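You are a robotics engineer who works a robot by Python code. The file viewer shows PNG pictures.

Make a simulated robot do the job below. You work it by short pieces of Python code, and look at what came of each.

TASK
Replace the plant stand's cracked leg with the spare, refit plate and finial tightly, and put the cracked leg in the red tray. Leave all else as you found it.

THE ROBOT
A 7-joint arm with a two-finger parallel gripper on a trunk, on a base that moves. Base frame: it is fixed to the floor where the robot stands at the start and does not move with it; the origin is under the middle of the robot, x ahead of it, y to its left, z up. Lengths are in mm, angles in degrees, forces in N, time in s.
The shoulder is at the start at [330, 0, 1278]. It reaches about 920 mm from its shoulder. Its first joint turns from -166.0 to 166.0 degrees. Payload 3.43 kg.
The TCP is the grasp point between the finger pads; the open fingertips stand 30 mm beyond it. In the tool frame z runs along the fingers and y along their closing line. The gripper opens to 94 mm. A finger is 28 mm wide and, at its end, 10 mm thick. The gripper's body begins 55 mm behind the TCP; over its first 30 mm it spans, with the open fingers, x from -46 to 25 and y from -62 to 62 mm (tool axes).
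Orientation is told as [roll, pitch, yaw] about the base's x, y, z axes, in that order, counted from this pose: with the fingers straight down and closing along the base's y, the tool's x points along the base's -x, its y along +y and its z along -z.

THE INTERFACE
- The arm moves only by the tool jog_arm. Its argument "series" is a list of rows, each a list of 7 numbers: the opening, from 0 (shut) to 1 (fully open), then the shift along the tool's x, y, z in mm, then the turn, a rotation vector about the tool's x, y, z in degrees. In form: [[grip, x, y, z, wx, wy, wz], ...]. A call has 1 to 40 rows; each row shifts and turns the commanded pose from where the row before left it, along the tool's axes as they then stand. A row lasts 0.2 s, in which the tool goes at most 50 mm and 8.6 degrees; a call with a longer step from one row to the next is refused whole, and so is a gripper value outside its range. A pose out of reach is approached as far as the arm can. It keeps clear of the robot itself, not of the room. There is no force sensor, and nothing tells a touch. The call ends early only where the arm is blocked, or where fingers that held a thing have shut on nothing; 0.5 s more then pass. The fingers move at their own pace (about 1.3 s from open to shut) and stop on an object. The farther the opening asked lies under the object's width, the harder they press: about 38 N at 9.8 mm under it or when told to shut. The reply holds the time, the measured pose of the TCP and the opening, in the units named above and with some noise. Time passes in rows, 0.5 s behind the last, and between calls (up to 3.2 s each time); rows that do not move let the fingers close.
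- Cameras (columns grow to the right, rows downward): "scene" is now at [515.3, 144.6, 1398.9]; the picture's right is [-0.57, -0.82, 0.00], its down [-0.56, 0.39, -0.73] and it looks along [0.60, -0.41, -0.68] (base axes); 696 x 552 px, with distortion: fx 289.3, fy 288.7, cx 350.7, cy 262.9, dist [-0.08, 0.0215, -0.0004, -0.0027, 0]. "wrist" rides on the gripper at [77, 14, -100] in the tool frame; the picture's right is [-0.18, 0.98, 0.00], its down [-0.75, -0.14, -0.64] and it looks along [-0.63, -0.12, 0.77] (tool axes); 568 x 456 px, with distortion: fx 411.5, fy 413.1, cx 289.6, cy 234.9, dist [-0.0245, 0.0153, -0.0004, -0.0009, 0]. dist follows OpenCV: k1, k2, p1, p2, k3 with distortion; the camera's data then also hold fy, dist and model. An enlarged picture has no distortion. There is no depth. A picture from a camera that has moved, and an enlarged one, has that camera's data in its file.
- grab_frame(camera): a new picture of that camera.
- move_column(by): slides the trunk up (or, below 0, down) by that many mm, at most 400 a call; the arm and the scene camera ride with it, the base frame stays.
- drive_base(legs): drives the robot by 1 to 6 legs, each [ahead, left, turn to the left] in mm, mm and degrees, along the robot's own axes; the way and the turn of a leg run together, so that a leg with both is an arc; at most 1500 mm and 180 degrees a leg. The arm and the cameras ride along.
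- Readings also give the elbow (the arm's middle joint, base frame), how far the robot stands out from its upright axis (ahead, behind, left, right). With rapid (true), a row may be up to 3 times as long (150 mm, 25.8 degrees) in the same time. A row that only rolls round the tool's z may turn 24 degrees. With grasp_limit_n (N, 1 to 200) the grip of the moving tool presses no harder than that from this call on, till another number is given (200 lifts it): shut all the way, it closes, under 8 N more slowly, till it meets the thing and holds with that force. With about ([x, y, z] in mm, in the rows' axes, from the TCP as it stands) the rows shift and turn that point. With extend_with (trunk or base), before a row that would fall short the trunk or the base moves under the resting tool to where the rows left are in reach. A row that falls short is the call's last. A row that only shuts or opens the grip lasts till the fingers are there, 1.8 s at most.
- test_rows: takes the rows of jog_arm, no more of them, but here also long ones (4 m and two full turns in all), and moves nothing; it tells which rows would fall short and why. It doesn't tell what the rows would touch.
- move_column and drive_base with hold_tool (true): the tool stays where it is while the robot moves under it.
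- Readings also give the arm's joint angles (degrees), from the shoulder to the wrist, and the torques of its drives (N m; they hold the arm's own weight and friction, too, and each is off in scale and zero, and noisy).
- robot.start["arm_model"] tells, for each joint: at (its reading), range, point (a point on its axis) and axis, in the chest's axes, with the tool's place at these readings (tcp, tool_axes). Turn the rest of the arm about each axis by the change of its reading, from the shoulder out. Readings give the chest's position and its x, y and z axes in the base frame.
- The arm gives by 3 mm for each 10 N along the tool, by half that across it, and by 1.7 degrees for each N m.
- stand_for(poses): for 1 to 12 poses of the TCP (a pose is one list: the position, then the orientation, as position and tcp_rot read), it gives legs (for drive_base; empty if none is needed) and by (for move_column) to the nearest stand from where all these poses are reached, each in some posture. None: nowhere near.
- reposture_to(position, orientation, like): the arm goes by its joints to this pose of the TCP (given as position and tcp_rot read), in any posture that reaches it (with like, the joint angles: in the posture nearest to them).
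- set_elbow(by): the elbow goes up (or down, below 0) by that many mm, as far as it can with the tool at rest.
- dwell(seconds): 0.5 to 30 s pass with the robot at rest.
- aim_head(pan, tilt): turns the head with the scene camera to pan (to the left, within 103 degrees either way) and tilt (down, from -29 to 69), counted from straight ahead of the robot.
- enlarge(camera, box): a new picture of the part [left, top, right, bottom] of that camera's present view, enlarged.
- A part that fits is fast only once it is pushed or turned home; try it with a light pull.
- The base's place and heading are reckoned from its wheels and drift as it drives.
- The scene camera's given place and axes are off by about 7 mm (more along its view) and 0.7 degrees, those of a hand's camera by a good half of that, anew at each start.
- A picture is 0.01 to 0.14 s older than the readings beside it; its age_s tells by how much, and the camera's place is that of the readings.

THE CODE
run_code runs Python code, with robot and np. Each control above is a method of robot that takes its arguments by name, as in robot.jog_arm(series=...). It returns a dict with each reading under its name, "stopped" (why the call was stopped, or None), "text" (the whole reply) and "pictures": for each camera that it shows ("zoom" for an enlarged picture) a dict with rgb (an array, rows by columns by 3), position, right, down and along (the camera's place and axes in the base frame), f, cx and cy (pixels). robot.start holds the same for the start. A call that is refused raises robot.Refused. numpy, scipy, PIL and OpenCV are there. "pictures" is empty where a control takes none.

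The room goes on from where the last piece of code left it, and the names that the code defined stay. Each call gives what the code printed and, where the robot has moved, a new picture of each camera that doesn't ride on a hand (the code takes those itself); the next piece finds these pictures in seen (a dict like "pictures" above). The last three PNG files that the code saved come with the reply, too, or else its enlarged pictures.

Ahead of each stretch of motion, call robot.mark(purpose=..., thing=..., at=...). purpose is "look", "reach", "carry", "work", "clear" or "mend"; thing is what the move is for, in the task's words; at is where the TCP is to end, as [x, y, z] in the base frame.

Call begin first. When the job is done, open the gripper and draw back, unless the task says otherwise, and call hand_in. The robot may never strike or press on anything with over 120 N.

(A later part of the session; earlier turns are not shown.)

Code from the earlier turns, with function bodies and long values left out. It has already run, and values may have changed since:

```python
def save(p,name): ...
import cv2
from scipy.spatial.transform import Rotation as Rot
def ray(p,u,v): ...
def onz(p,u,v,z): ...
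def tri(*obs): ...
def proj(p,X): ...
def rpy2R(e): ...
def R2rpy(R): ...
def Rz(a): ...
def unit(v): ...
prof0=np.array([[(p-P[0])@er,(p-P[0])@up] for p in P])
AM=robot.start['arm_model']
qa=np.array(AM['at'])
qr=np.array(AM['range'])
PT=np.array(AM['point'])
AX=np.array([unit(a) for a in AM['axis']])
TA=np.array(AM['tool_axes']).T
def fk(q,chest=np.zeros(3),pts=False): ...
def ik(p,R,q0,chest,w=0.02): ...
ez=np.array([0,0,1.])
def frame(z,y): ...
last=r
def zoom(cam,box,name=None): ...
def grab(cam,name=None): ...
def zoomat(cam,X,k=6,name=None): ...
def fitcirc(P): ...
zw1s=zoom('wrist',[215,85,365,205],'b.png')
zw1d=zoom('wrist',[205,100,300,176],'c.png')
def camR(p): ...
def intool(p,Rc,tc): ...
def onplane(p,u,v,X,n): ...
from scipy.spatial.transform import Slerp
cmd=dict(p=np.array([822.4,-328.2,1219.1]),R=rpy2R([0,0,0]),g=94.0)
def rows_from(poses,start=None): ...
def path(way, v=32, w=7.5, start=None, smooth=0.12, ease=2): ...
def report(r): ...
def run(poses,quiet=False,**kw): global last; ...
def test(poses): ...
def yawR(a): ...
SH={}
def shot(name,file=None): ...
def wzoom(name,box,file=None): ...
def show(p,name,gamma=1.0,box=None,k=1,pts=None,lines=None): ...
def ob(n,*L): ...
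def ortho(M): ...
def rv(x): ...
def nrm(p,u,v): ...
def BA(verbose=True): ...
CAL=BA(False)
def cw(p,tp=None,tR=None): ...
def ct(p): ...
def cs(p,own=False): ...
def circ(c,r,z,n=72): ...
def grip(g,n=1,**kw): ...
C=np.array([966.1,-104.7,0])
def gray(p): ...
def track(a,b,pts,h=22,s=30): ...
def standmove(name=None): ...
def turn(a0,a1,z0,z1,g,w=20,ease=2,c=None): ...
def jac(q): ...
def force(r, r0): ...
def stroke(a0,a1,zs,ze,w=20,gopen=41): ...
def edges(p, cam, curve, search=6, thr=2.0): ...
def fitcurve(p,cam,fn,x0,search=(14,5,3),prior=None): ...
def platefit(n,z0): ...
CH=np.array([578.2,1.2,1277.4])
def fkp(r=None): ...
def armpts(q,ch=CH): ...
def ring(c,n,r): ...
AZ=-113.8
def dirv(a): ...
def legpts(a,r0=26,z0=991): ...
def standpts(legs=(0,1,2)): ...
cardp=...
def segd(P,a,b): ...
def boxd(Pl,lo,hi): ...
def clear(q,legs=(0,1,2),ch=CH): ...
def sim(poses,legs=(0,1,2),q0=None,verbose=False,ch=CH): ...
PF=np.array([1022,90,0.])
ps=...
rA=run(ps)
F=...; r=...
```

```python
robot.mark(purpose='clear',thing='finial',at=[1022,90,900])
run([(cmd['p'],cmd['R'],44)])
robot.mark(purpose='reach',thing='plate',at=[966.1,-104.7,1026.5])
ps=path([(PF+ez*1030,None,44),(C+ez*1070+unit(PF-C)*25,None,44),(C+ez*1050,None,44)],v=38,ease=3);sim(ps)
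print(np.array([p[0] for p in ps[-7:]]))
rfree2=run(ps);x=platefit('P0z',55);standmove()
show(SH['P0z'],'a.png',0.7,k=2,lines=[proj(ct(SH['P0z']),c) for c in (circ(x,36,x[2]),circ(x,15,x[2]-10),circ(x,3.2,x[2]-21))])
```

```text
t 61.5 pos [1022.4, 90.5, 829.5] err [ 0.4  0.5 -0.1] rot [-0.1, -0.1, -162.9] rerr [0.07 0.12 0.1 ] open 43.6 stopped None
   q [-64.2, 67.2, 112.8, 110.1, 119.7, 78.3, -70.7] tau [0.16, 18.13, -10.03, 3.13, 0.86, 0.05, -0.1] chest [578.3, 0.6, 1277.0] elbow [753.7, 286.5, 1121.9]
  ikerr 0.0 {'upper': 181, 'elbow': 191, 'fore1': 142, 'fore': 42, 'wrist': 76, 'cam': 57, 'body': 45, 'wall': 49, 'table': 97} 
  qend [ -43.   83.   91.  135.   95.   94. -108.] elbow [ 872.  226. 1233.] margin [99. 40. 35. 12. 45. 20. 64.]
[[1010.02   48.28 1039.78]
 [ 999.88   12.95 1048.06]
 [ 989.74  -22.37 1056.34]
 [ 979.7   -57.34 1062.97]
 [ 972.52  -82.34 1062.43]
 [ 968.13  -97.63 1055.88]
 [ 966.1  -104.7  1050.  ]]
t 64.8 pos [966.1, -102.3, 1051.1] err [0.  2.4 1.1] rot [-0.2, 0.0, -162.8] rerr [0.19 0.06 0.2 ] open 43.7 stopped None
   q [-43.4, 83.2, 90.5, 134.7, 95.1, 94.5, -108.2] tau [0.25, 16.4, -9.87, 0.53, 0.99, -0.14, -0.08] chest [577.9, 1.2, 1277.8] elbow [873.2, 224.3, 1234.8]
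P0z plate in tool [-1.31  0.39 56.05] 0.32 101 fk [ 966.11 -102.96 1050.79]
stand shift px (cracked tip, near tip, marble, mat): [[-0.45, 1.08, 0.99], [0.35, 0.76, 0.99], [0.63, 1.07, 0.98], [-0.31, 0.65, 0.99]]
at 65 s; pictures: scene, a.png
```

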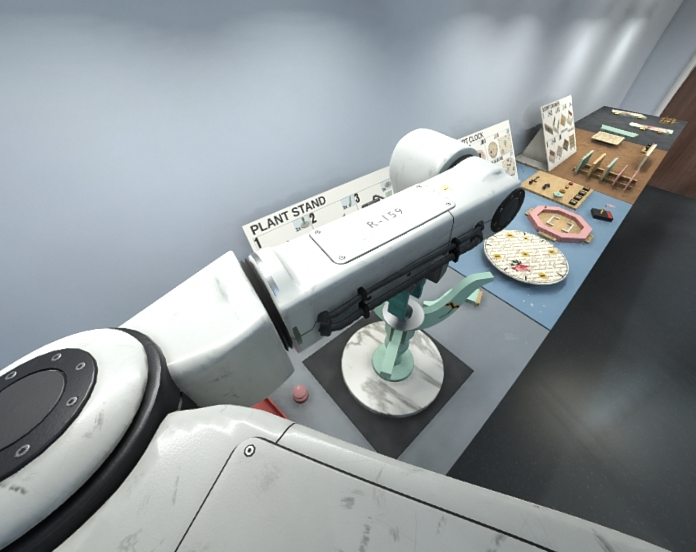

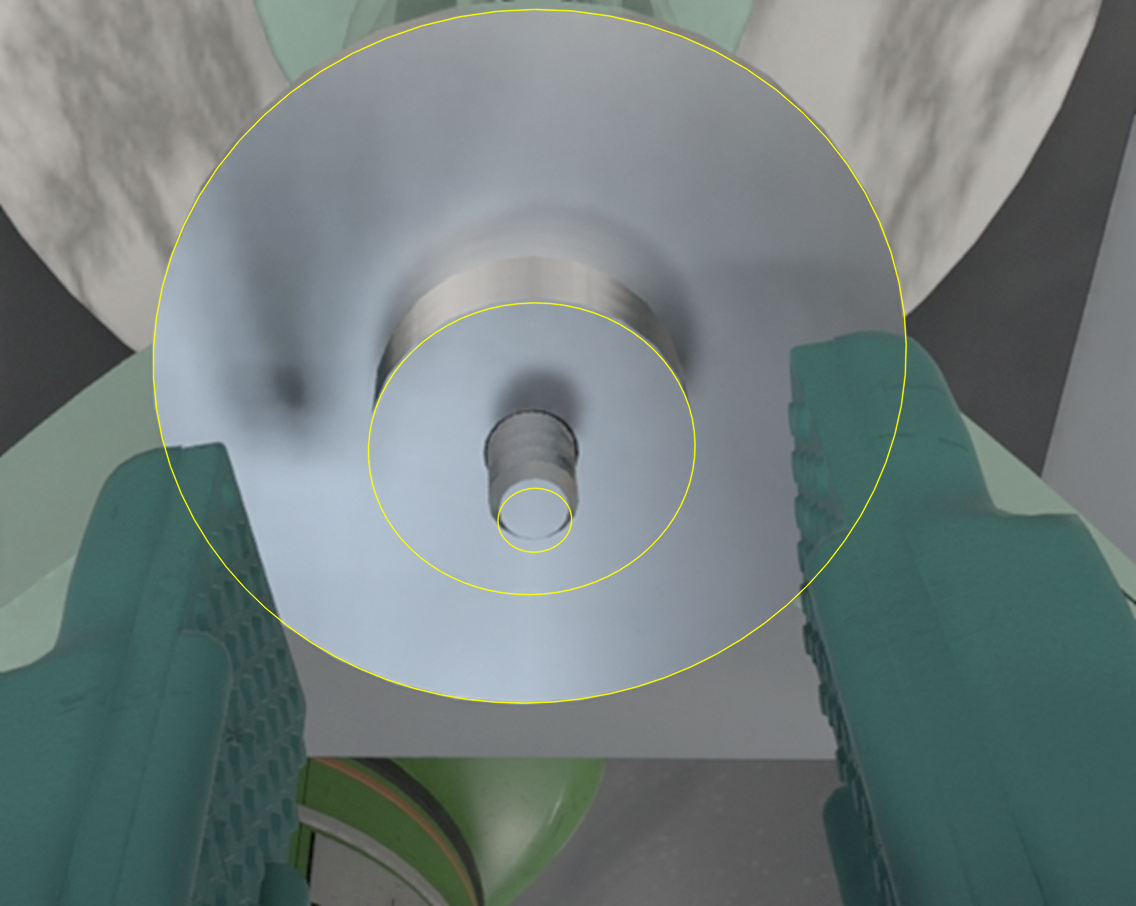

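```python
x=platefit('P0z',56);off=cmd['R']@x;print(off)
tgt=cmd['p']+np.r_[off[0]*0.7,off[1],off[2]+31.0];print(tgt)
run(path([(tgt,None,38)],v=9,ease=1))
x=platefit('P1z',31);show(SH['P1z'],'a.png',0.7,k=2,lines=[proj(ct(SH['P1z']),c) for c in (circ(x,36,x[2]),circ(x,15,x[2]-10),circ(x,3.,x[2]-19))])
if np.hypot(x[0],x[1])<1 and 30<x[2]<32.5:
    robot.mark(purpose='work',thing='plate',at=[float(v) for v in tgt])
    r=grip(0);print(force(r,rfree2));x=platefit('P2z',31)
    show(SH['P2z'],'b.png',0.7,k=2)
```

```text
P0z plate in tool [-1.3   0.4  56.04] 0.33 102 fk [ 966.11 -102.96 1050.79]
[ -1.13  -0.76 -56.04]
[ 965.31 -105.46 1024.96]
t 66.1 pos [964.8, -105.1, 1026.8] err [-0.51  0.36  1.84] rot [-0.2, -0.1, -162.8] rerr [0.16 0.15 0.2 ] open 37.9 stopped None
   q [-43.4, 81.3, 94.1, 134.4, 98.9, 93.2, -108.2] tau [0.47, 16.87, -10.09, 0.94, 1.0, -0.16, -0.19] chest [578.0, 1.2, 1277.7] elbow [871.8, 222.9, 1220.9]
P1z plate in tool [ 0.99 -0.99 31.64] 0.28 95 fk [ 964.45 -104.87 1026.39]
at 66 s; pictures: scene, a.png
```

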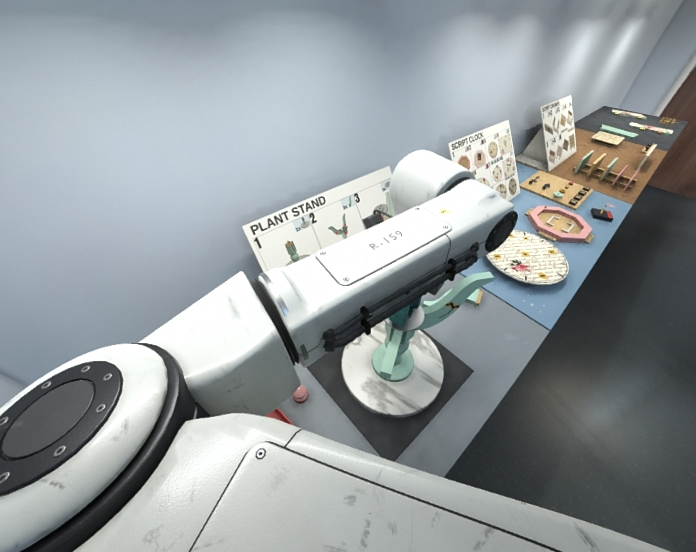

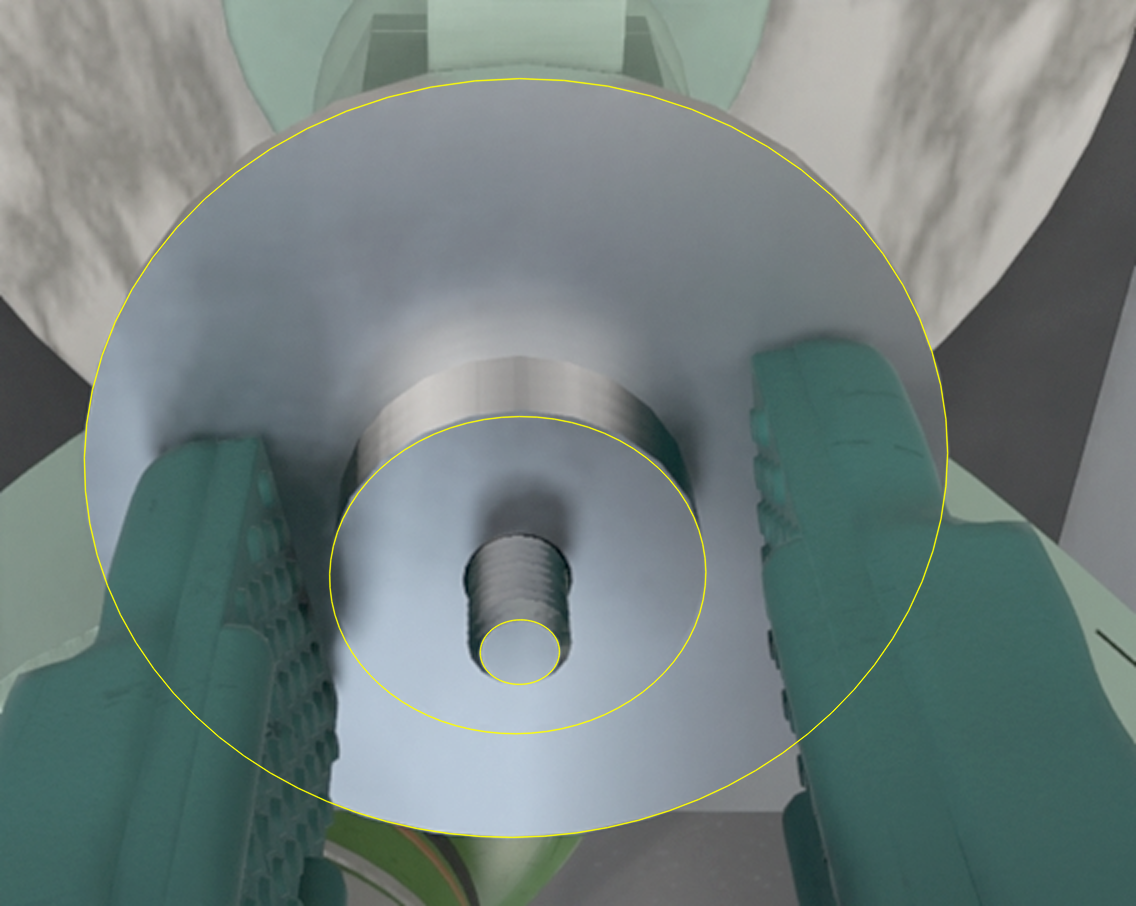

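```python
robot.mark(purpose='reach',thing='plate',at=[966,-104.5,1024.7])
tgt=np.array([966,-104.5,1024.7])
r=run([(tgt,cmd['R'],34),(tgt,cmd['R'],0)]);print(force(r,rfree2));xP=platefit('P2z',31)
PLATE_ON=tgt.copy()
robot.mark(purpose='carry',thing='plate',at=[1090,103,834])
r=run(path([(tgt+ez*4,None,0)],v=3,ease=1));F=force(r,rfree2);print(F,fkp())
if F[2]<7:
    r=run(path([(tgt+ez*36,None,0)],v=9,ease=1));print(force(r,rfree2));platefit('P3z',31)
    show(SH['P3z'],'b.png',0.7,k=2)
standmove('a.png');
```

```text
t 66.7 pos [967.8, -103.1, 1026.9] err [1.8 1.4 2.2] rot [-0.2, -0.1, -162.8] rerr [0.16 0.15 0.2 ] open 28.9 stopped None
   q [-43.5, 81.3, 94.2, 134.3, 99.0, 93.1, -108.0] tau [0.41, 17.19, -10.35, 1.13, 0.86, 0.01, -0.13] chest [578.0, 1.1, 1277.7] elbow [869.9, 227.5, 1221.5]
[-1.67  0.4   3.    0.08 -0.02  0.04]
P2z plate in tool [ 1.16  0.26 30.05] 0.9 92 fk [ 965.21 -104.22 1025.81]
t 67.6 pos [965.5, -104.9, 1028.5] err [-0.5 -0.4 -0.2] rot [-0.2, -0.1, -162.8] rerr [0.16 0.15 0.2 ] open 28.8 stopped None
   q [-43.5, 81.6, 93.7, 134.3, 98.5, 93.2, -108.0] tau [0.21, 17.7, -10.96, 0.91, 0.89, 0.01, -0.09] chest [578.0, 1.2, 1277.7] elbow [868.2, 225.8, 1222.1]
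[-1.24  0.75  4.66  0.03  0.08  0.01] [ 966.2  -103.93 1029.01]
t 69.1 pos [965.0, -103.5, 1061.1] err [-1.   1.   0.4] rot [-0.2, -0.1, -162.8] rerr [0.16 0.15 0.2 ] open 28.8 stopped None
   q [-43.3, 83.8, 88.5, 135.0, 93.2, 95.4, -108.6] tau [0.88, 17.34, -10.85, 0.25, 0.88, -0.02, -0.03] chest [577.8, -0.5, 1275.4] elbow [870.7, 226.3, 1238.3]
[-0.06 -0.27  3.45  0.16  0.2  -0.04]
P3z plate in tool [ 0.07 -0.1  31.17] 0.3 90 fk [ 964.85 -105.16 1060.52]
stand shift px (cracked tip, near tip, marble, mat): [[0.38, -1.06, 0.99], [-0.09, -0.78, 0.99], [0.71, 0.02, 0.98], [0.34, -0.37, 0.99]]
at 69 s; pictures: scene, b.png, a.png
```

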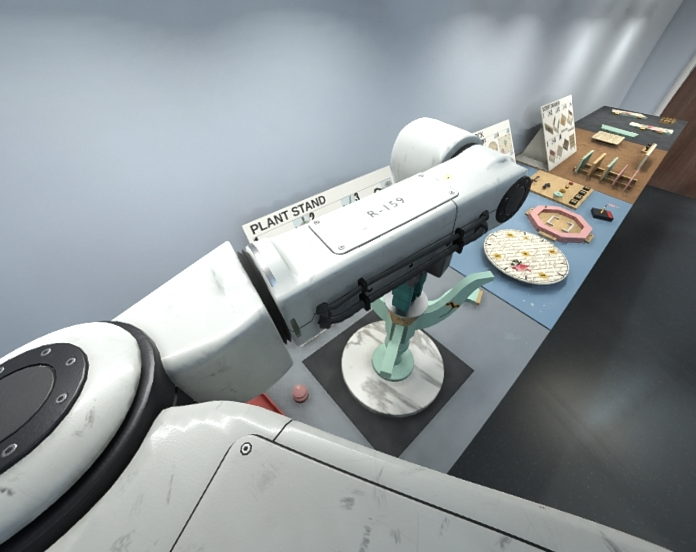

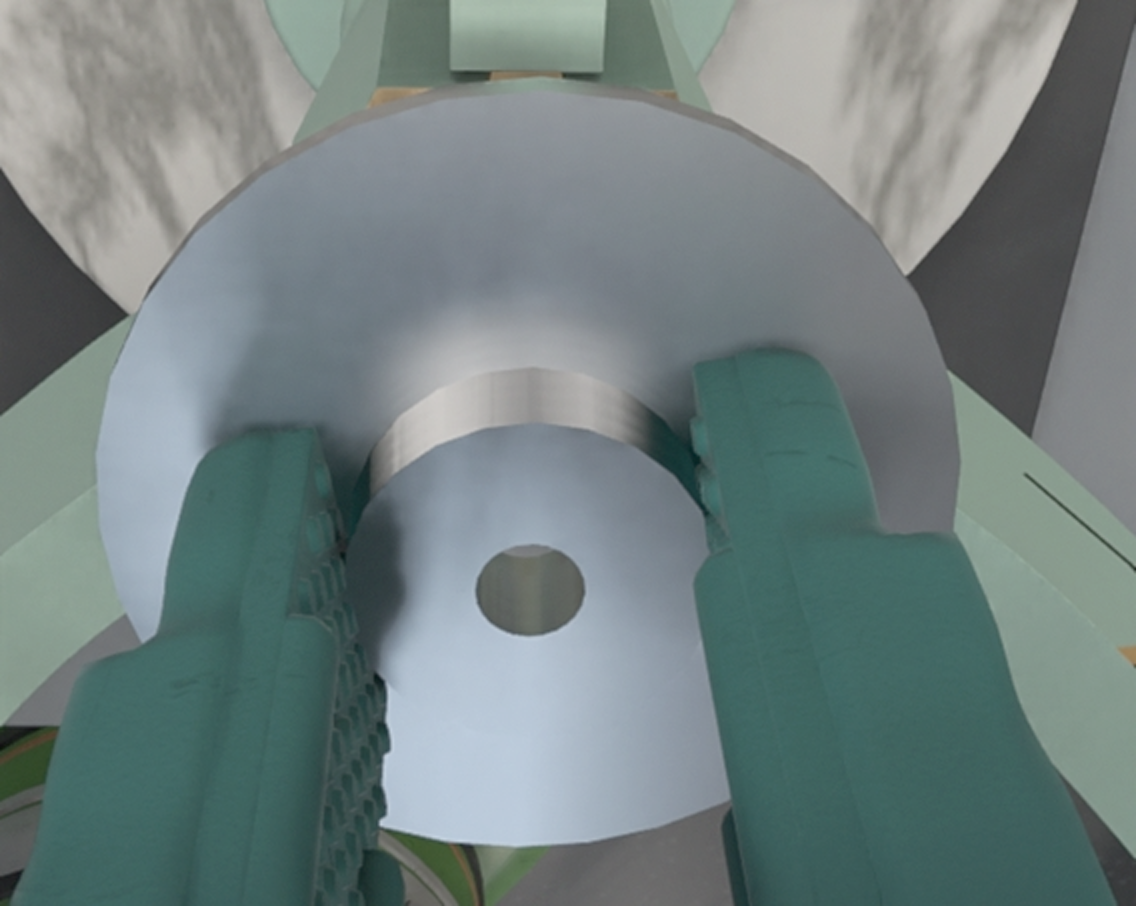

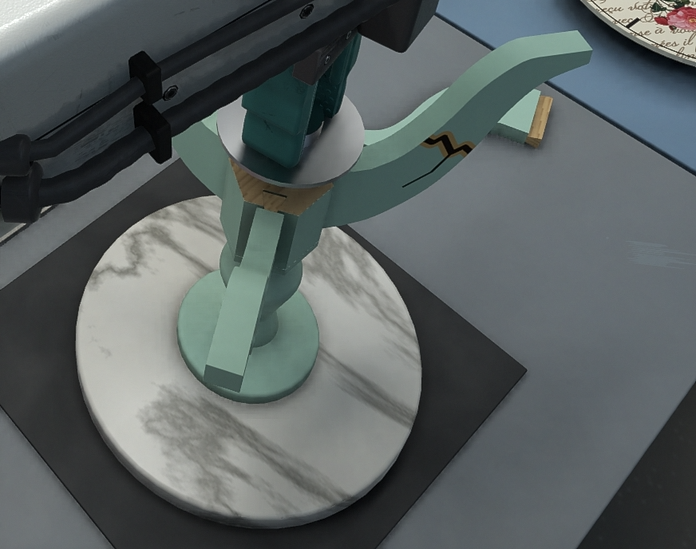

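```python
PP=np.array([1088,103,0.])
ps=path([(C+ez*1072+unit(PP-C)*30,None,0),(PP+ez*1040,None,0),(PP+ez*842,None,0)],v=36,ease=3);sim(ps)
robot.mark(purpose='carry',thing='plate',at=[1088,103,832])
rA=run(ps);print(fkp());shot('F','b.png')
zHub=zoom('scene',[348,266,464,358]);show(zHub,'a.png',0.8,box=[200,150,520,420],k=3)
r=run(path([(PP+ez*832.3,None,0)],v=4,ease=1));F=force(r,rA);print(F,fkp())
while F[2]>-2.5 and cmd['p'][2]>829:
    r=run([(cmd['p']-ez*1.2,cmd['R'],0)]);F=force(r,rA);print(F,fkp())
platefit('P4z',31.2);
```

```text
ikerr 0.0 {'upper': 183, 'elbow': 194, 'fore1': 143, 'fore': 94, 'wrist': 66, 'cam': 43, 'body': 39, 'wall': 75, 'table': 100} 
  qend [-56.  69. 106.  97. 114.  78. -63.] elbow [ 797.  265. 1132.] margin [106.  40.  41.  13.  50.  19.  65.]
t 72.7 pos [1088.1, 103.9, 842.8] err [0.1 0.9 0.8] rot [-0.1, -0.1, -162.9] rerr [0.07 0.12 0.1 ] open 28.8 stopped None
   q [-56.7, 67.3, 104.9, 97.0, 114.8, 79.2, -62.8] tau [0.93, 19.65, -10.69, 2.37, 1.07, -0.12, -0.16] chest [578.0, 1.7, 1277.8] elbow [794.7, 263.6, 1126.0]
[1088.12  104.1   843.26]
t 73.9 pos [1088.0, 103.5, 832.4] err [0.  0.5 0.1] rot [-0.2, -0.1, -162.9] rerr [0.16 0.15 0.1 ] open 28.8 stopped None
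   q [-56.3, 66.6, 105.5, 95.9, 115.3, 78.5, -62.5] tau [-0.15, 20.1, -10.46, 3.23, 1.01, -0.03, -0.17] chest [578.0, 1.7, 1277.8] elbow [792.6, 258.9, 1119.3]
[-2.44  0.42  1.85 -0.11 -0.24  0.  ] [1087.63  103.01  833.51]
t 74.3 pos [1088.1, 103.7, 831.9] err [0.1 0.7 0.8] rot [-0.2, -0.1, -162.8] rerr [0.16 0.15 0.2 ] open 28.8 stopped None
   q [-56.3, 66.6, 105.5, 95.8, 115.3, 78.4, -62.5] tau [0.81, 19.5, -10.59, 2.72, 0.75, -0.09, -0.05] chest [578.0, 1.7, 1277.8] elbow [792.6, 258.9, 1119.3]
[-1.27 -0.14  0.67 -0.15  0.   -0.09] [1088.04  103.43  833.3 ]
t 74.5 pos [1088.1, 103.7, 831.9] err [0.1 0.7 2. ] rot [-0.2, -0.1, -162.8] rerr [0.16 0.15 0.2 ] open 28.8 stopped None
   q [-56.3, 66.6, 105.5, 95.8, 115.3, 78.4, -62.5] tau [0.81, 18.43, -9.54, 1.62, 0.92, -0.19, -0.04] chest [577.9, 1.7, 1277.9] elbow [792.6, 258.9, 1119.3]
[ 0.81  0.56 -4.21 -0.07  0.03 -0.1 ] [1088.04  103.43  833.3 ]
P4z plate in tool [ 0.1  -0.11 31.14] 0.26 90 fk [1087.74  103.93  833.8 ]
at 75 s; pictures: scene, b.png, a.png
```

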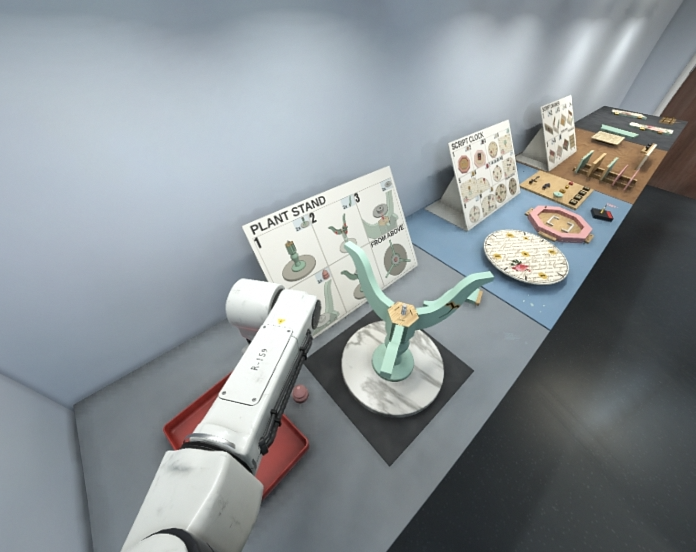

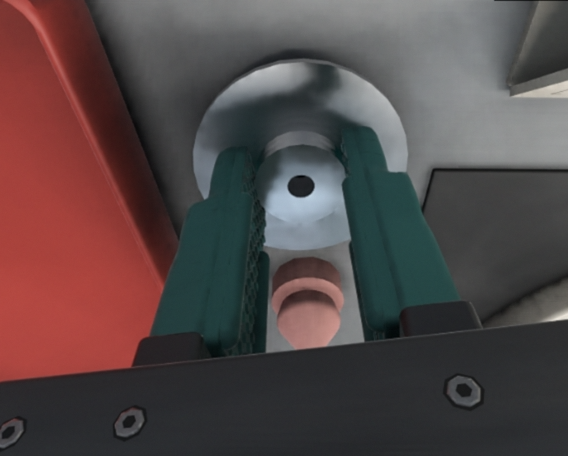

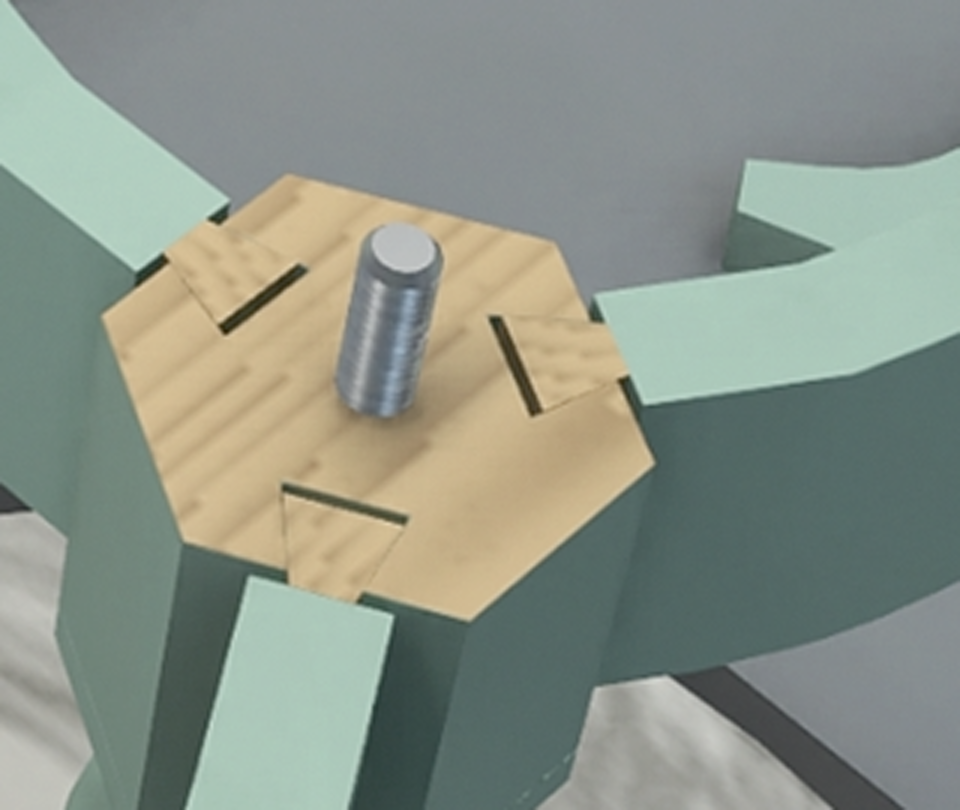

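```python
PLATE_PARK=np.array([1088,103,831.5])
c=cs(zHub);f=lambda u,v:(200+(u+.5)/3-.5,150+(v+.5)/3-.5)
ZH=992.5
HX=np.array([onz(c,*f(u,v),ZH) for u,v in [(555,242),(655,463),(469,621),(183,541),(102,318),(287,174)]])
hc=HX.mean(0);print(hc,np.linalg.norm(HX-hc,axis=1),(np.degrees(np.arctan2(*(HX-hc)[:,[1,0]].T))+30)%60)
print('stud',onz(c,*f(402,248),ZH+22))
AZ=-120+((np.degrees(np.arctan2(*(HX-hc)[:,[1,0]].T))+30)%60).mean();print(AZ)
e_r=dirv(AZ);e_t=np.cross(ez,e_r)
for n,(u,v) in dict(slotb1=(488,316),slotb2=(532,416),tail1=(501,317),tail2=(543,412),sh1=(593,294),sh2=(644,405),neck1=(605,323),neck2=(629,376),mouth2=(618,379),kink1=(803,265),kink2=(858,372)).items():
    X=onz(c,*f(u,v),ZH)-hc;print(n,round(X@e_r,2),round(X@e_t,2))
# spare outline from the closer wrist picture
cam=cw(zw1s,*CAL['st']['1']);im=np.asarray(zw1s['rgb']).astype(int)
m=((im[...,1]>140)&(im[...,1]-im[...,0]>10)).astype(np.uint8);cn=max(cv2.findContours(m,cv2.RETR_EXTERNAL,cv2.CHAIN_APPROX_NONE)[0],key=len)
ap=cv2.approxPolyDP(cn,0.9,True)[:,0]
camd=cw(zw1d,*CAL['st']['1']);Pu,Pl=onz(camd,317,143,814),onz(camd,145,267,814)
up=unit(Pu-Pl);er=np.cross(up,ez);print(Pu,Pl,np.linalg.norm(Pu-Pl),np.degrees(np.arctan2(er[1],er[0])))
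print(np.array([[(onz(cam,u,v,814)-Pu)@er,(onz(cam,u,v,814)-Pu)@up] for u,v in ap]).round(1).tolist())
for u,v in [(287,105),(119,233)]: X=onz(camd,u,v,813)-Pu;print(X@er,X@up)
```

```text
[ 967.18 -104.88  992.5 ] [27.65 27.6  27.64 27.52 27.46 27.63] [6.58 6.3  6.29 6.11 6.74 6.31]
stud [ 967.25 -104.79 1014.5 ]
-113.61206817104392
slotb1 14.04 6.32
slotb2 14.09 -6.18
tail1 15.27 5.95
tail2 15.32 -5.93
sh1 25.32 6.89
sh2 25.35 -7.06
neck1 25.2 3.22
neck2 25.18 -3.44
mouth2 23.98 -3.57
kink1 47.4 6.25
kink2 47.58 -7.38
[ 971.4  -397.85  814.  ] [ 993.33 -442.23  814.  ] 49.507980970711145 26.30030617524955
[[0.0, -49.5], [16.7, -49.6], [29.5, -47.4], [35.3, -45.1], [43.8, -40.0], [54.5, -31.8], [56.1, -29.7], [60.3, -26.1], [69.6, -12.9], [77.0, 1.2], [80.8, 10.6], [86.1, 27.4], [93.7, 43.1], [98.4, 49.5], [101.9, 52.8], [105.9, 55.4], [113.0, 58.7], [122.2, 62.0], [120.4, 71.5], [119.2, 71.9], [91.6, 71.9], [86.7, 71.2], [83.2, 69.7], [76.0, 63.9], [71.2, 58.7], [67.0, 53.0], [53.1, 26.5], [43.0, 13.0], [37.5, 7.5], [33.5, 4.7], [22.3, -0.2], [-0.0, -0.3]]
-10.187814902139051 0.010945191500107868
-9.314189972103918 -48.98353312173088
at 75 s; pictures: none, as the robot has not moved
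```

```python
prof=np.array([[0,0],[22.3,0],[33.5,4.7],[43,13],[53.1,26.5],[60,40],[67,53],[76,63.9],[83.2,69.7],[91.6,71.9],[105,71.8],[120.4,71.7],[122.2,62],[105.9,55.4],[98.4,49.5],[93.7,43.1],[86.1,27.4],[80.8,10.6],[77,1.2],[69.6,-12.9],[60.3,-26.1],[54.5,-31.8],[43.8,-40],[35.3,-45.1],[29.5,-47.4],[16.7,-49.6],[0,-49.6]])
prof0=prof
TILT=6.5
def legtool(O,er_,up_,rc=19.5,zc=-24.0,depth=24.0,tilt=None):
    # O: top of the shoulder in the leg's mid-plane
    a=np.radians(TILT if tilt is None else tilt);n=np.cross(up_,er_);x=er_*np.cos(a)+up_*np.sin(a)
    return O+er_*rc+up_*zc-n*depth,np.c_[x,np.cross(n,x),n]
for rc in (18,19.5,21):
  for tl in (0,3,5,6,7,8,10):
    a=np.radians(tl);x=np.array([np.cos(a),np.sin(a)]);y=np.array([-np.sin(a),np.cos(a)])
    D=np.vstack([np.linspace(p,q,60) for p,q in zip(prof[:-1],prof[1:])])-[rc,-24];m=np.abs(D@x)<13.7
    print(rc,tl,'width %.2f mid %.2f'%(np.ptp(D[m]@y),((D[m]@y).max()+(D[m]@y).min())/2),end=' | ')
  print()
OL=C+e_r*25+ez*ZH
pG,RG=legtool(OL,e_r,ez)
def traypose(a,z):
    e=dirv(a);u=np.cross(ez,e);O=np.array([1015,226.6,z])-e*58-u*5;return legtool(O,e,u)
pS,RS=legtool(Pu-ez*7,er,up)
for dz in (70,100,130):
    ch=CH+ez*dz;print('== trunk',dz)
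    st=(PP+ez*(832+dz),cmd['R'],44)
    s1_=path([(PP+ez*1060,None,50),(np.array([900,-60,1140]),Slerp([0,1],Rot.from_matrix([cmd['R'],RG]))(0.6).as_matrix(),70),(pG-e_t*75+ez*40,RG,70),(pG-e_t*55,RG,70),(pG,RG,70)],start=st);q=sim(s1_,ch=ch)
    pT,RT=traypose(-40,810)
    s2_=path([(pG+ez*70,RG,0),(pG+ez*170+e_t*30,Slerp([0,1],Rot.from_matrix([RG,RT]))(0.3).as_matrix(),0),(pT+ez*260,RT,0),(pT,RT,0)],start=s1_[-1]);q=sim(s2_,(1,2),q,ch=ch)
    s3_=path([(pT+ez*280,RT,70),(pS+ez*280,RS,70),(pS,RS,70)],start=s2_[-1]);q=sim(s3_,(1,2),q,ch=ch)
    s4_=path([(pS+ez*100,RS,70),(pG+ez*110+e_r*60,RG,70),(pG+ez*60,RG,70),(pG,RG,70)],start=s3_[-1]);q=sim(s4_,(1,2),q,ch=ch)
```

```text
18 0 width 53.50 mid 1.15 | 18 3 width 52.16 mid 0.58 | 18 5 width 51.25 mid 0.23 | 18 6 width 50.88 mid 0.11 | 18 7 width 51.08 mid 0.29 | 18 8 width 51.28 mid 0.47 | 18 10 width 51.80 mid 0.86 | 
19.5 0 width 54.14 mid 1.47 | 19.5 3 width 52.65 mid 0.91 | 19.5 5 width 51.69 mid 0.58 | 19.5 6 width 51.24 mid 0.45 | 19.5 7 width 50.90 mid 0.38 | 19.5 8 width 51.07 mid 0.58 | 19.5 10 width 51.54 mid 0.99 | 
21 0 width 55.28 mid 2.04 | 21 3 width 53.21 mid 1.26 | 21 5 width 52.19 mid 0.97 | 21 6 width 51.71 mid 0.85 | 21 7 width 51.18 mid 0.70 | 21 8 width 50.86 mid 0.68 | 21 10 width 51.28 mid 1.12 | 
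== trunk 70
  ikerr 220.7 {'upper': 183, 'elbow': 174, 'fore1': 117, 'fore': 90, 'wrist': 8, 'cam': 60, 'body': 4, 'wall': 62, 'table': 170} 
  qend [  5.  89. 147. 131. 164. 115. -69.] elbow [ 945.  -50. 1309.] margin [102.  26.   0.   0.   0.   0.  73.]
  ikerr 202.8 {'upper': 193, 'elbow': 185, 'fore1': 129, 'fore': 114, 'wrist': 76, 'cam': 120, 'body': 36, 'wall': 39, 'table': 92} 
  qend [-62.  88. 145. 103. 110.  38. -18.] elbow [ 769.  319. 1306.] margin [93.  0.  0.  0.  0.  0. 87.]
  ikerr 0.0 {'upper': 171, 'elbow': 161, 'fore1': 155, 'fore': 125, 'wrist': 121, 'cam': 113, 'body': 100, 'wall': 39, 'table': 89} 
  qend [  22.   79.  131.   66.   84.   48. -123.] elbow [ 899. -162. 1252.] margin [92.  0.  3. 12. 54. 53. 43.]
  ikerr 206.1 {'upper': 176, 'elbow': 167, 'fore1': 121, 'fore': 114, 'wrist': 117, 'cam': 119, 'body': 94, 'wall': 356, 'table': 99} 
  qend [  5.  89. 147. 131. 164. 115. -69.] elbow [ 945.  -50. 1309.] margin [137.  19.   0.   3.   0.   0.  38.]
== trunk 100
  ikerr 229.9 {'upper': 181, 'elbow': 171, 'fore1': 122, 'fore': 87, 'wrist': 10, 'cam': 71, 'body': 3, 'wall': 64, 'table': 200} 
  qend [  6.  84. 147. 125. 164. 115. -69.] elbow [ 939.  -59. 1305.] margin [101.  27.   0.   0.   0.   0.  70.]
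  ikerr 211.9 {'upper': 193, 'elbow': 183, 'fore1': 131, 'fore': 124, 'wrist': 75, 'cam': 124, 'body': 34, 'wall': 54, 'table': 92} 
  qend [-60.  85. 147.  99. 111.  36. -18.] elbow [ 777.  310. 1314.] margin [99.  0.  0.  0.  0.  0. 88.]
  ikerr 0.0 {'upper': 171, 'elbow': 161, 'fore1': 156, 'fore': 125, 'wrist': 121, 'cam': 113, 'body': 100, 'wall': 43, 'table': 89} 
  qend [  24.   73.  128.   60.   86.   49. -120.] elbow [ 886. -165. 1250.] margin [95.  3.  0. 13. 53. 53. 43.]
  ikerr 214.9 {'upper': 176, 'elbow': 166, 'fore1': 123, 'fore': 120, 'wrist': 124, 'cam': 119, 'body': 102, 'wall': 356, 'table': 99} 
  qend [  6.  84. 147. 125. 164. 115. -69.] elbow [ 939.  -59. 1305.] margin [137.  24.   0.   8.   0.   0.  37.]
== trunk 130
  ikerr 237.7 {'upper': 177, 'elbow': 167, 'fore1': 113, 'fore': 83, 'wrist': 15, 'cam': 81, 'body': 4, 'wall': 67, 'table': 208} 
  qend [  8.  78. 147. 118. 164. 115. -69.] elbow [ 928.  -70. 1300.] margin [102.  22.   0.   0.   0.   0.  67.]
  ikerr 220.1 {'upper': 189, 'elbow': 179, 'fore1': 133, 'fore': 123, 'wrist': 82, 'cam': 124, 'body': 44, 'wall': 25, 'table': 92} 
  qend [-62.  79. 145.  94. 113.  38. -15.] elbow [ 766.  307. 1307.] margin [92. 12.  0.  0.  0.  0. 89.]
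  ikerr 0.0 {'upper': 166, 'elbow': 156, 'fore1': 151, 'fore': 123, 'wrist': 121, 'cam': 113, 'body': 100, 'wall': 32, 'table': 89} 
  qend [  25.   66.  120.   51.   92.   52. -115.] elbow [ 865. -167. 1238.] margin [94. 10.  3. 14. 51. 47. 42.]
  ikerr 222.7 {'upper': 168, 'elbow': 158, 'fore1': 125, 'fore': 125, 'wrist': 131, 'cam': 119, 'body': 110, 'wall': 356, 'table': 99} 
  qend [  8.  78. 147. 118. 164. 115. -69.] elbow [ 928.  -70. 1300.] margin [140.  30.   0.  13.   0.   0.  39.]
at 75 s; pictures: none, as the robot has not moved
```

```python
rng=np.random.default_rng(0)
def rodr(a,t):
    K=np.array([[0,-a[2],a[1]],[a[2],0,-a[0]],[-a[1],a[0],0]]);return np.eye(3)+np.sin(t)*K+(1-np.cos(t))*K@K
TCP0=np.array(AM['tcp'])
def fkJ(q,ch):
    R=np.eye(3);t=np.zeros(3);P=[];A=[]
    for i in range(7):
        P.append(R@PT[i]+t);A.append(R@AX[i]);Ri=rodr(AX[i],np.radians(q[i]-qa[i]));t=R@(PT[i]-Ri@PT[i])+t;R=R@Ri
    p=R@TCP0+t;P=np.array(P);A=np.array(A)
    return p+ch,R@TA,np.r_[np.cross(A,p-P).T,A.T*300]*np.pi/180,P+ch
def ikn(p,R,q,ch,it=30):
    q=np.array(q,float)
    for _ in range(it):
        pp,RR,J,P=fkJ(q,ch);e=np.r_[p-pp,Rot.from_matrix(R@RR.T).as_rotvec()*300]
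        if np.linalg.norm(e)<.02: return q,True
        d=J.T@np.linalg.solve(J@J.T+1e-3*np.eye(6),e);q+=d*min(1,25/np.abs(d).max())
    return q,False
def margin(q): return np.minimum(q-qr[:,0],qr[:,1]-q).min()
def sols(p,R,ch,n=250):
    out=[]
    for _ in range(n):
        q,ok=ikn(p,R,rng.uniform(qr[:,0],qr[:,1]),ch);q=(q+180)%360-180
        if ok and margin(q)>0 and all(np.abs(q-o).max()>12 for o in out): out.append(q)
    return sorted(out,key=lambda q:(q[1]>0,q[5]>0,q[2]))
ch=CH+ez*100
for nm,p,R in (('grasp',pG,RG),('lifted',pG+ez*65,RG)):
    print(nm)
    for q in sols(p,R,ch):
        d,J=clear(q,ch=ch);print(q.round(0),'elbow',J[3].round(0),'margin',round(margin(q)),min(d,key=d.get),round(min(d.values())))
```

```text
grasp
[110. -52. -31. 126.  71. -62. 162.] elbow [ 692.  250. 1124.] margin 10 body 27
[126. -59. -31. 126.  67. -78. 156.] elbow [ 772.  232. 1157.] margin 7 body 27
[ 97. -46. -30. 126.  73. -49. 166.] elbow [ 625.  244. 1098.] margin 6 body 27
[  49.  -34.  -18.  126.   64.  -11. -171.] elbow [ 468.  143. 1050.] margin 1 body 27
[  41.  -33.  -17.  124.   44.   -3. -150.] elbow [ 455.  121. 1047.] margin 22 body 27
[ 14. -32.  12. 119. 161.  -2. 109.] elbow [ 418.   32. 1042.] margin 3 body 27
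[   8.  -31.   15.  112. -161.   -9.   72.] elbow [ 418.   12. 1041.] margin 3 body 27
[-108.  -64.   17.  105.  -55. -103.   41.] elbow [ 687. -299. 1185.] margin 2 body 27
[  -2.  -31.   18.  107. -137.  -15.   50.] elbow [ 416.  -16. 1042.] margin 27 body 27
[ -12.  -32.   20.  105. -123.  -22.   39.] elbow [ 416.  -45. 1045.] margin 34 body 27
[ -35.  -37.   25.  104. -102.  -37.   27.] elbow [ 428. -122. 1059.] margin 29 body 27
[-72. -49.  27. 103. -80. -69.  26.] elbow [ 515. -251. 1110.] margin 17 body 27
[-50. -41.  27. 103. -93. -49.  25.] elbow [ 451. -176. 1075.] margin 25 body 27
[107. -48. -28. 103. -93.  57. -42.] elbow [ 671.  239. 1106.] margin 18 body 27
[ 80. -38. -28. 104. -74.  33. -46.] elbow [ 558.  205. 1066.] margin 28 body 27
[ 64. -35. -26. 105. -58.  22. -55.] elbow [ 513.  173. 1053.] margin 31 body 27
[ 129.  -57.  -24.  104. -107.   78.  -46.] elbow [ 775.  220. 1149.] margin 9 body 27
[ 50. -33. -23. 109. -33.  12. -76.] elbow [ 480.  142. 1046.] margin 33 body 27
[ 46. -32. -22. 111. -20.   9. -88.] elbow [ 471.  132. 1045.] margin 34 body 27
[  43.  -32.  -22.  114.   -8.    6. -100.] elbow [ 464.  126. 1045.] margin 33 body 27
[  39.  -33.  -19.  121.   26.    1. -132.] elbow [ 455.  118. 1046.] margin 26 body 27
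[ 150.  -66.  -16.  105. -122.   99.  -55.] elbow [ 864.  154. 1194.] margin 0 fore 26
[ 13. -32.  11. 123. 143.   2. 126.] elbow [ 416.   33. 1043.] margin 21 body 27
[  1. -33.  12. 126. 113.  13. 157.] elbow [ 407.   -3. 1046.] margin 15 body 27
[-100.  -63.   30.  125.  121.   97. -164.] elbow [ 650. -308. 1182.] margin 3 body 27
[ -83.  -56.   32.  126.  114.   81. -172.] elbow [ 562. -290. 1146.] margin 0 body 27
lifted
[118. -61. -36. 137.  62. -71. 166.] elbow [ 743.  262. 1169.] margin 5 body 34
[  70.  -40.  -31.  136.   51.  -27. -165.] elbow [ 523.  210. 1074.] margin 7 body 34
[  54.  -36.  -27.  134.   33.  -15. -144.] elbow [ 479.  166. 1058.] margin 13 body 34
[  46.  -34.  -25.  130.   11.   -8. -121.] elbow [ 463.  143. 1052.] margin 17 body 34
[  43.  -34.  -23.  126.   -7.   -5. -102.] elbow [ 459.  133. 1050.] margin 21 body 34
[ 42. -33. -22. 123. -22.  -2. -86.] elbow [ 458.  128. 1048.] margin 24 body 34
[   9.  -32.   12.  117. -125.   -6.   34.] elbow [ 415.   20. 1043.] margin 30 body 34
[  12.  -32.   13.  121. -145.   -1.   55.] elbow [ 416.   28. 1043.] margin 19 body 34
[  -8.  -33.   16.  115. -101.  -18.   15.] elbow [ 409.  -33. 1047.] margin 32 body 34
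[-26. -36.  22. 115. -92. -30.  11.] elbow [ 412.  -94. 1058.] margin 30 body 34
[-86. -61.  26. 116. -67. -84.  23.] elbow [ 574. -307. 1168.] margin 5 body 34
[-49. -43.  28. 115. -83. -48.  12.] elbow [ 440. -185. 1085.] margin 23 body 34
[-63. -49.  29. 116. -78. -61.  15.] elbow [ 475. -238. 1111.] margin 17 body 34
[ 96. -47. -30. 115. -96.  47. -29.] elbow [ 622.  248. 1101.] margin 19 body 34
[ 115.  -56.  -29.  116. -104.   66.  -34.] elbow [ 719.  256. 1145.] margin 10 body 34
[ 130.  -64.  -25.  116. -111.   81.  -39.] elbow [ 794.  236. 1184.] margin 2 body 34
[ 68. -37. -25. 115. -84.  24. -30.] elbow [ 519.  191. 1062.] margin 29 body 34
[ 42. -33. -21. 121. -36.   1. -72.] elbow [ 459.  127. 1047.] margin 26 body 34
[ 53. -34. -21. 116. -71.  13. -37.] elbow [ 481.  153. 1051.] margin 31 body 34
[ 46. -33. -20. 117. -58.   6. -50.] elbow [ 466.  134. 1048.] margin 30 body 34
[  2. -34.  19. 133. 153.  13. 120.] elbow [ 402.   -5. 1049.] margin 11 body 34
[-11. -36.  23. 136. 135.  22. 140.] elbow [ 397.  -49. 1056.] margin 11 body 34
[-25. -38.  27. 137. 125.  32. 152.] elbow [ 400. -102. 1066.] margin 10 body 34
[-38. -42.  31. 137. 121.  42. 160.] elbow [ 413. -154. 1081.] margin 10 body 34
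[-54. -48.  35. 137. 118.  55. 168.] elbow [ 446. -219. 1107.] margin 4 body 34
[-59.  62. 145. 137.  61. -75. 165.] elbow [ 760.  258. 1177.] margin 2 body 34
[  81.   70. -147.  137.  125.   99. -170.] elbow [ 649. -329. 1219.] margin 0 body 34
[ 125.   48. -145.  137.  118.   56.  169.] elbow [ 448. -222. 1109.] margin 2 body 34
at 75 s; pictures: none, as the robot has not moved
```

```python
def family(p,R,q0,ch,step=4,n=40):
    q,ok=ikn(p,R,q0,ch,80)
    if not ok: return []
    out=[q]
    for sg in (1,-1):
        qq=q.copy();prev=None
        for _ in range(n):
            N=np.linalg.svd(fkJ(qq,ch)[2])[2][-1]
            N=N*sg*np.sign(N[0]) if prev is None else N*np.sign(N@prev);prev=N
            qq,ok=ikn(p,R,qq+N*step,ch)
            if not ok: break
            out.append(qq) if sg>0 else out.insert(0,qq)
    return out
for nm,seed in (('neg',[-65,55,140,130,70,-60,160]),('pos',[-70,55,145,120,-95,55,-40])):
  for dx,dy in ((0,0),(-50,0),(-100,0),(-100,-60)):
    for dz in (40,0,-40,-80):
        ch=CH+[dx,dy,dz];o=[]
        for p in (pG,pG+ez*58):
            Fm=family(p,RG,seed,ch)
            if not Fm: o.append('none');continue
            q=max(Fm,key=margin);o.append('%s m%d'%(q.round(0).astype(int).tolist(),margin(q)))
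        print(nm,dx,dy,dz,*o,'spare d',round(np.linalg.norm(pS+ez*205-ch)))
```

```text
neg 0 0 40 [-69, 57, 144, 137, 63, -64, 169] m2 [-36, 79, 145, 145, 51, -99, 156] m2 spare d 653
neg 0 0 0 [-52, 68, 142, 143, 56, -82, 165] m4 [-17, 92, 148, 149, 37, -117, 142] m-2 spare d 637
neg 0 0 -40 [-23, 87, 147, 147, 43, -112, 147] m0 [-12, 100, 147, 154, 28, -122, 136] m-6 spare d 623
neg 0 0 -80 [-16, 96, 146, 152, 33, -119, 140] m-5 [-4, 110, 147, 157, 16, -125, 125] m-10 spare d 611
neg -50 0 40 [-56, 63, 138, 131, 56, -70, 161] m9 [-38, 81, 139, 139, 45, -91, 152] m7 spare d 686
neg -50 0 0 [-48, 72, 136, 137, 50, -80, 159] m9 [-22, 96, 144, 144, 34, -106, 138] m3 spare d 671
neg -50 0 -40 [-28, 90, 142, 142, 39, -101, 144] m5 [-12, 106, 147, 147, 23, -112, 127] m0 spare d 658
neg -50 0 -80 [-16, 102, 146, 146, 28, -110, 132] m1 [-5, 116, 149, 150, 14, -114, 118] m-3 spare d 646
neg -100 0 40 [-51, 66, 132, 125, 52, -67, 157] m14 [-41, 81, 133, 133, 42, -81, 151] m13 spare d 722
neg -100 0 0 [-46, 74, 131, 131, 46, -74, 155] m15 [-30, 94, 137, 137, 34, -92, 140] m9 spare d 707
neg -100 0 -40 [-35, 88, 134, 135, 38, -87, 146] m11 [-21, 106, 140, 141, 25, -99, 130] m6 spare d 694
neg -100 0 -80 [-24, 101, 139, 139, 29, -97, 134] m7 [-14, 116, 143, 144, 17, -101, 121] m3 spare d 684
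neg -100 -60 40 [-67, 64, 133, 127, 57, -54, 157] m14 [-64, 72, 129, 135, 48, -58, 159] m12 spare d 689
neg -100 -60 0 [-62, 72, 132, 132, 51, -61, 156] m14 [-65, 76, 124, 139, 41, -59, 162] m7 spare d 674
neg -100 -60 -40 [-65, 74, 126, 137, 44, -58, 161] m9 [-66, 78, 117, 143, 33, -58, 166] m4 spare d 660
neg -100 -60 -80 [-66, 76, 120, 141, 36, -58, 165] m5 [-67, 80, 110, 146, 24, -58, 170] m1 spare d 649
pos 0 0 40 [-78, 50, 150, 114, -98, 52, -31] m-3 [-75, 54, 149, 125, -107, 57, -22] m-1 spare d 653
pos 0 0 0 [-77, 52, 149, 122, -104, 54, -25] m-2 [-73, 56, 146, 131, -113, 59, -16] m0 spare d 637
pos 0 0 -40 [-75, 54, 147, 128, -110, 57, -18] m0 [-72, 57, 144, 138, -118, 61, -9] m3 spare d 623
pos 0 0 -80 [-72, 56, 145, 135, -116, 60, -12] m2 [-62, 65, 140, 144, -124, 72, -11] m3 spare d 611
pos -50 0 40 [-81, 45, 142, 110, -98, 41, -31] m5 [-77, 49, 140, 120, -110, 46, -20] m7 spare d 686
pos -50 0 0 [-79, 47, 141, 117, -106, 43, -23] m6 [-75, 51, 138, 126, -117, 49, -13] m9 spare d 671
pos -50 0 -40 [-75, 51, 139, 124, -114, 48, -17] m8 [-74, 52, 134, 133, -125, 51, -5] m12 spare d 658
pos -50 0 -80 [-74, 51, 136, 130, -121, 50, -9] m10 [-58, 71, 134, 138, -130, 69, -18] m8 spare d 646
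pos -100 0 40 [-84, 36, 132, 104, -95, 27, -31] m15 [-77, 43, 131, 114, -113, 35, -17] m16 spare d 722
pos -100 0 0 [-80, 40, 131, 111, -108, 32, -20] m15 [-76, 43, 128, 121, -123, 38, -6] m18 spare d 707
pos -100 0 -40 [-77, 43, 130, 118, -118, 36, -11] m17 [-68, 53, 126, 127, -129, 48, -8] m20 spare d 694
pos -100 0 -80 [-75, 44, 127, 124, -128, 40, -1] m20 [-54, 76, 129, 132, -134, 66, -25] m15 spare d 684
pos -100 -60 40 [-106, 33, 124, 116, -7, -5, -117] m23 [-90, 44, 131, 114, -106, 23, -24] m16 spare d 689
pos -100 -60 0 [-92, 42, 131, 111, -99, 20, -29] m16 [-86, 48, 129, 121, -119, 29, -13] m17 spare d 674
pos -100 -60 -40 [-87, 47, 130, 118, -114, 27, -18] m16 [-80, 55, 127, 127, -127, 37, -11] m19 spare d 660
pos -100 -60 -80 [-85, 49, 128, 125, -126, 31, -7] m18 [-65, 80, 131, 132, -128, 57, -33] m15 spare d 649
at 75 s; pictures: none, as the robot has not moved
```

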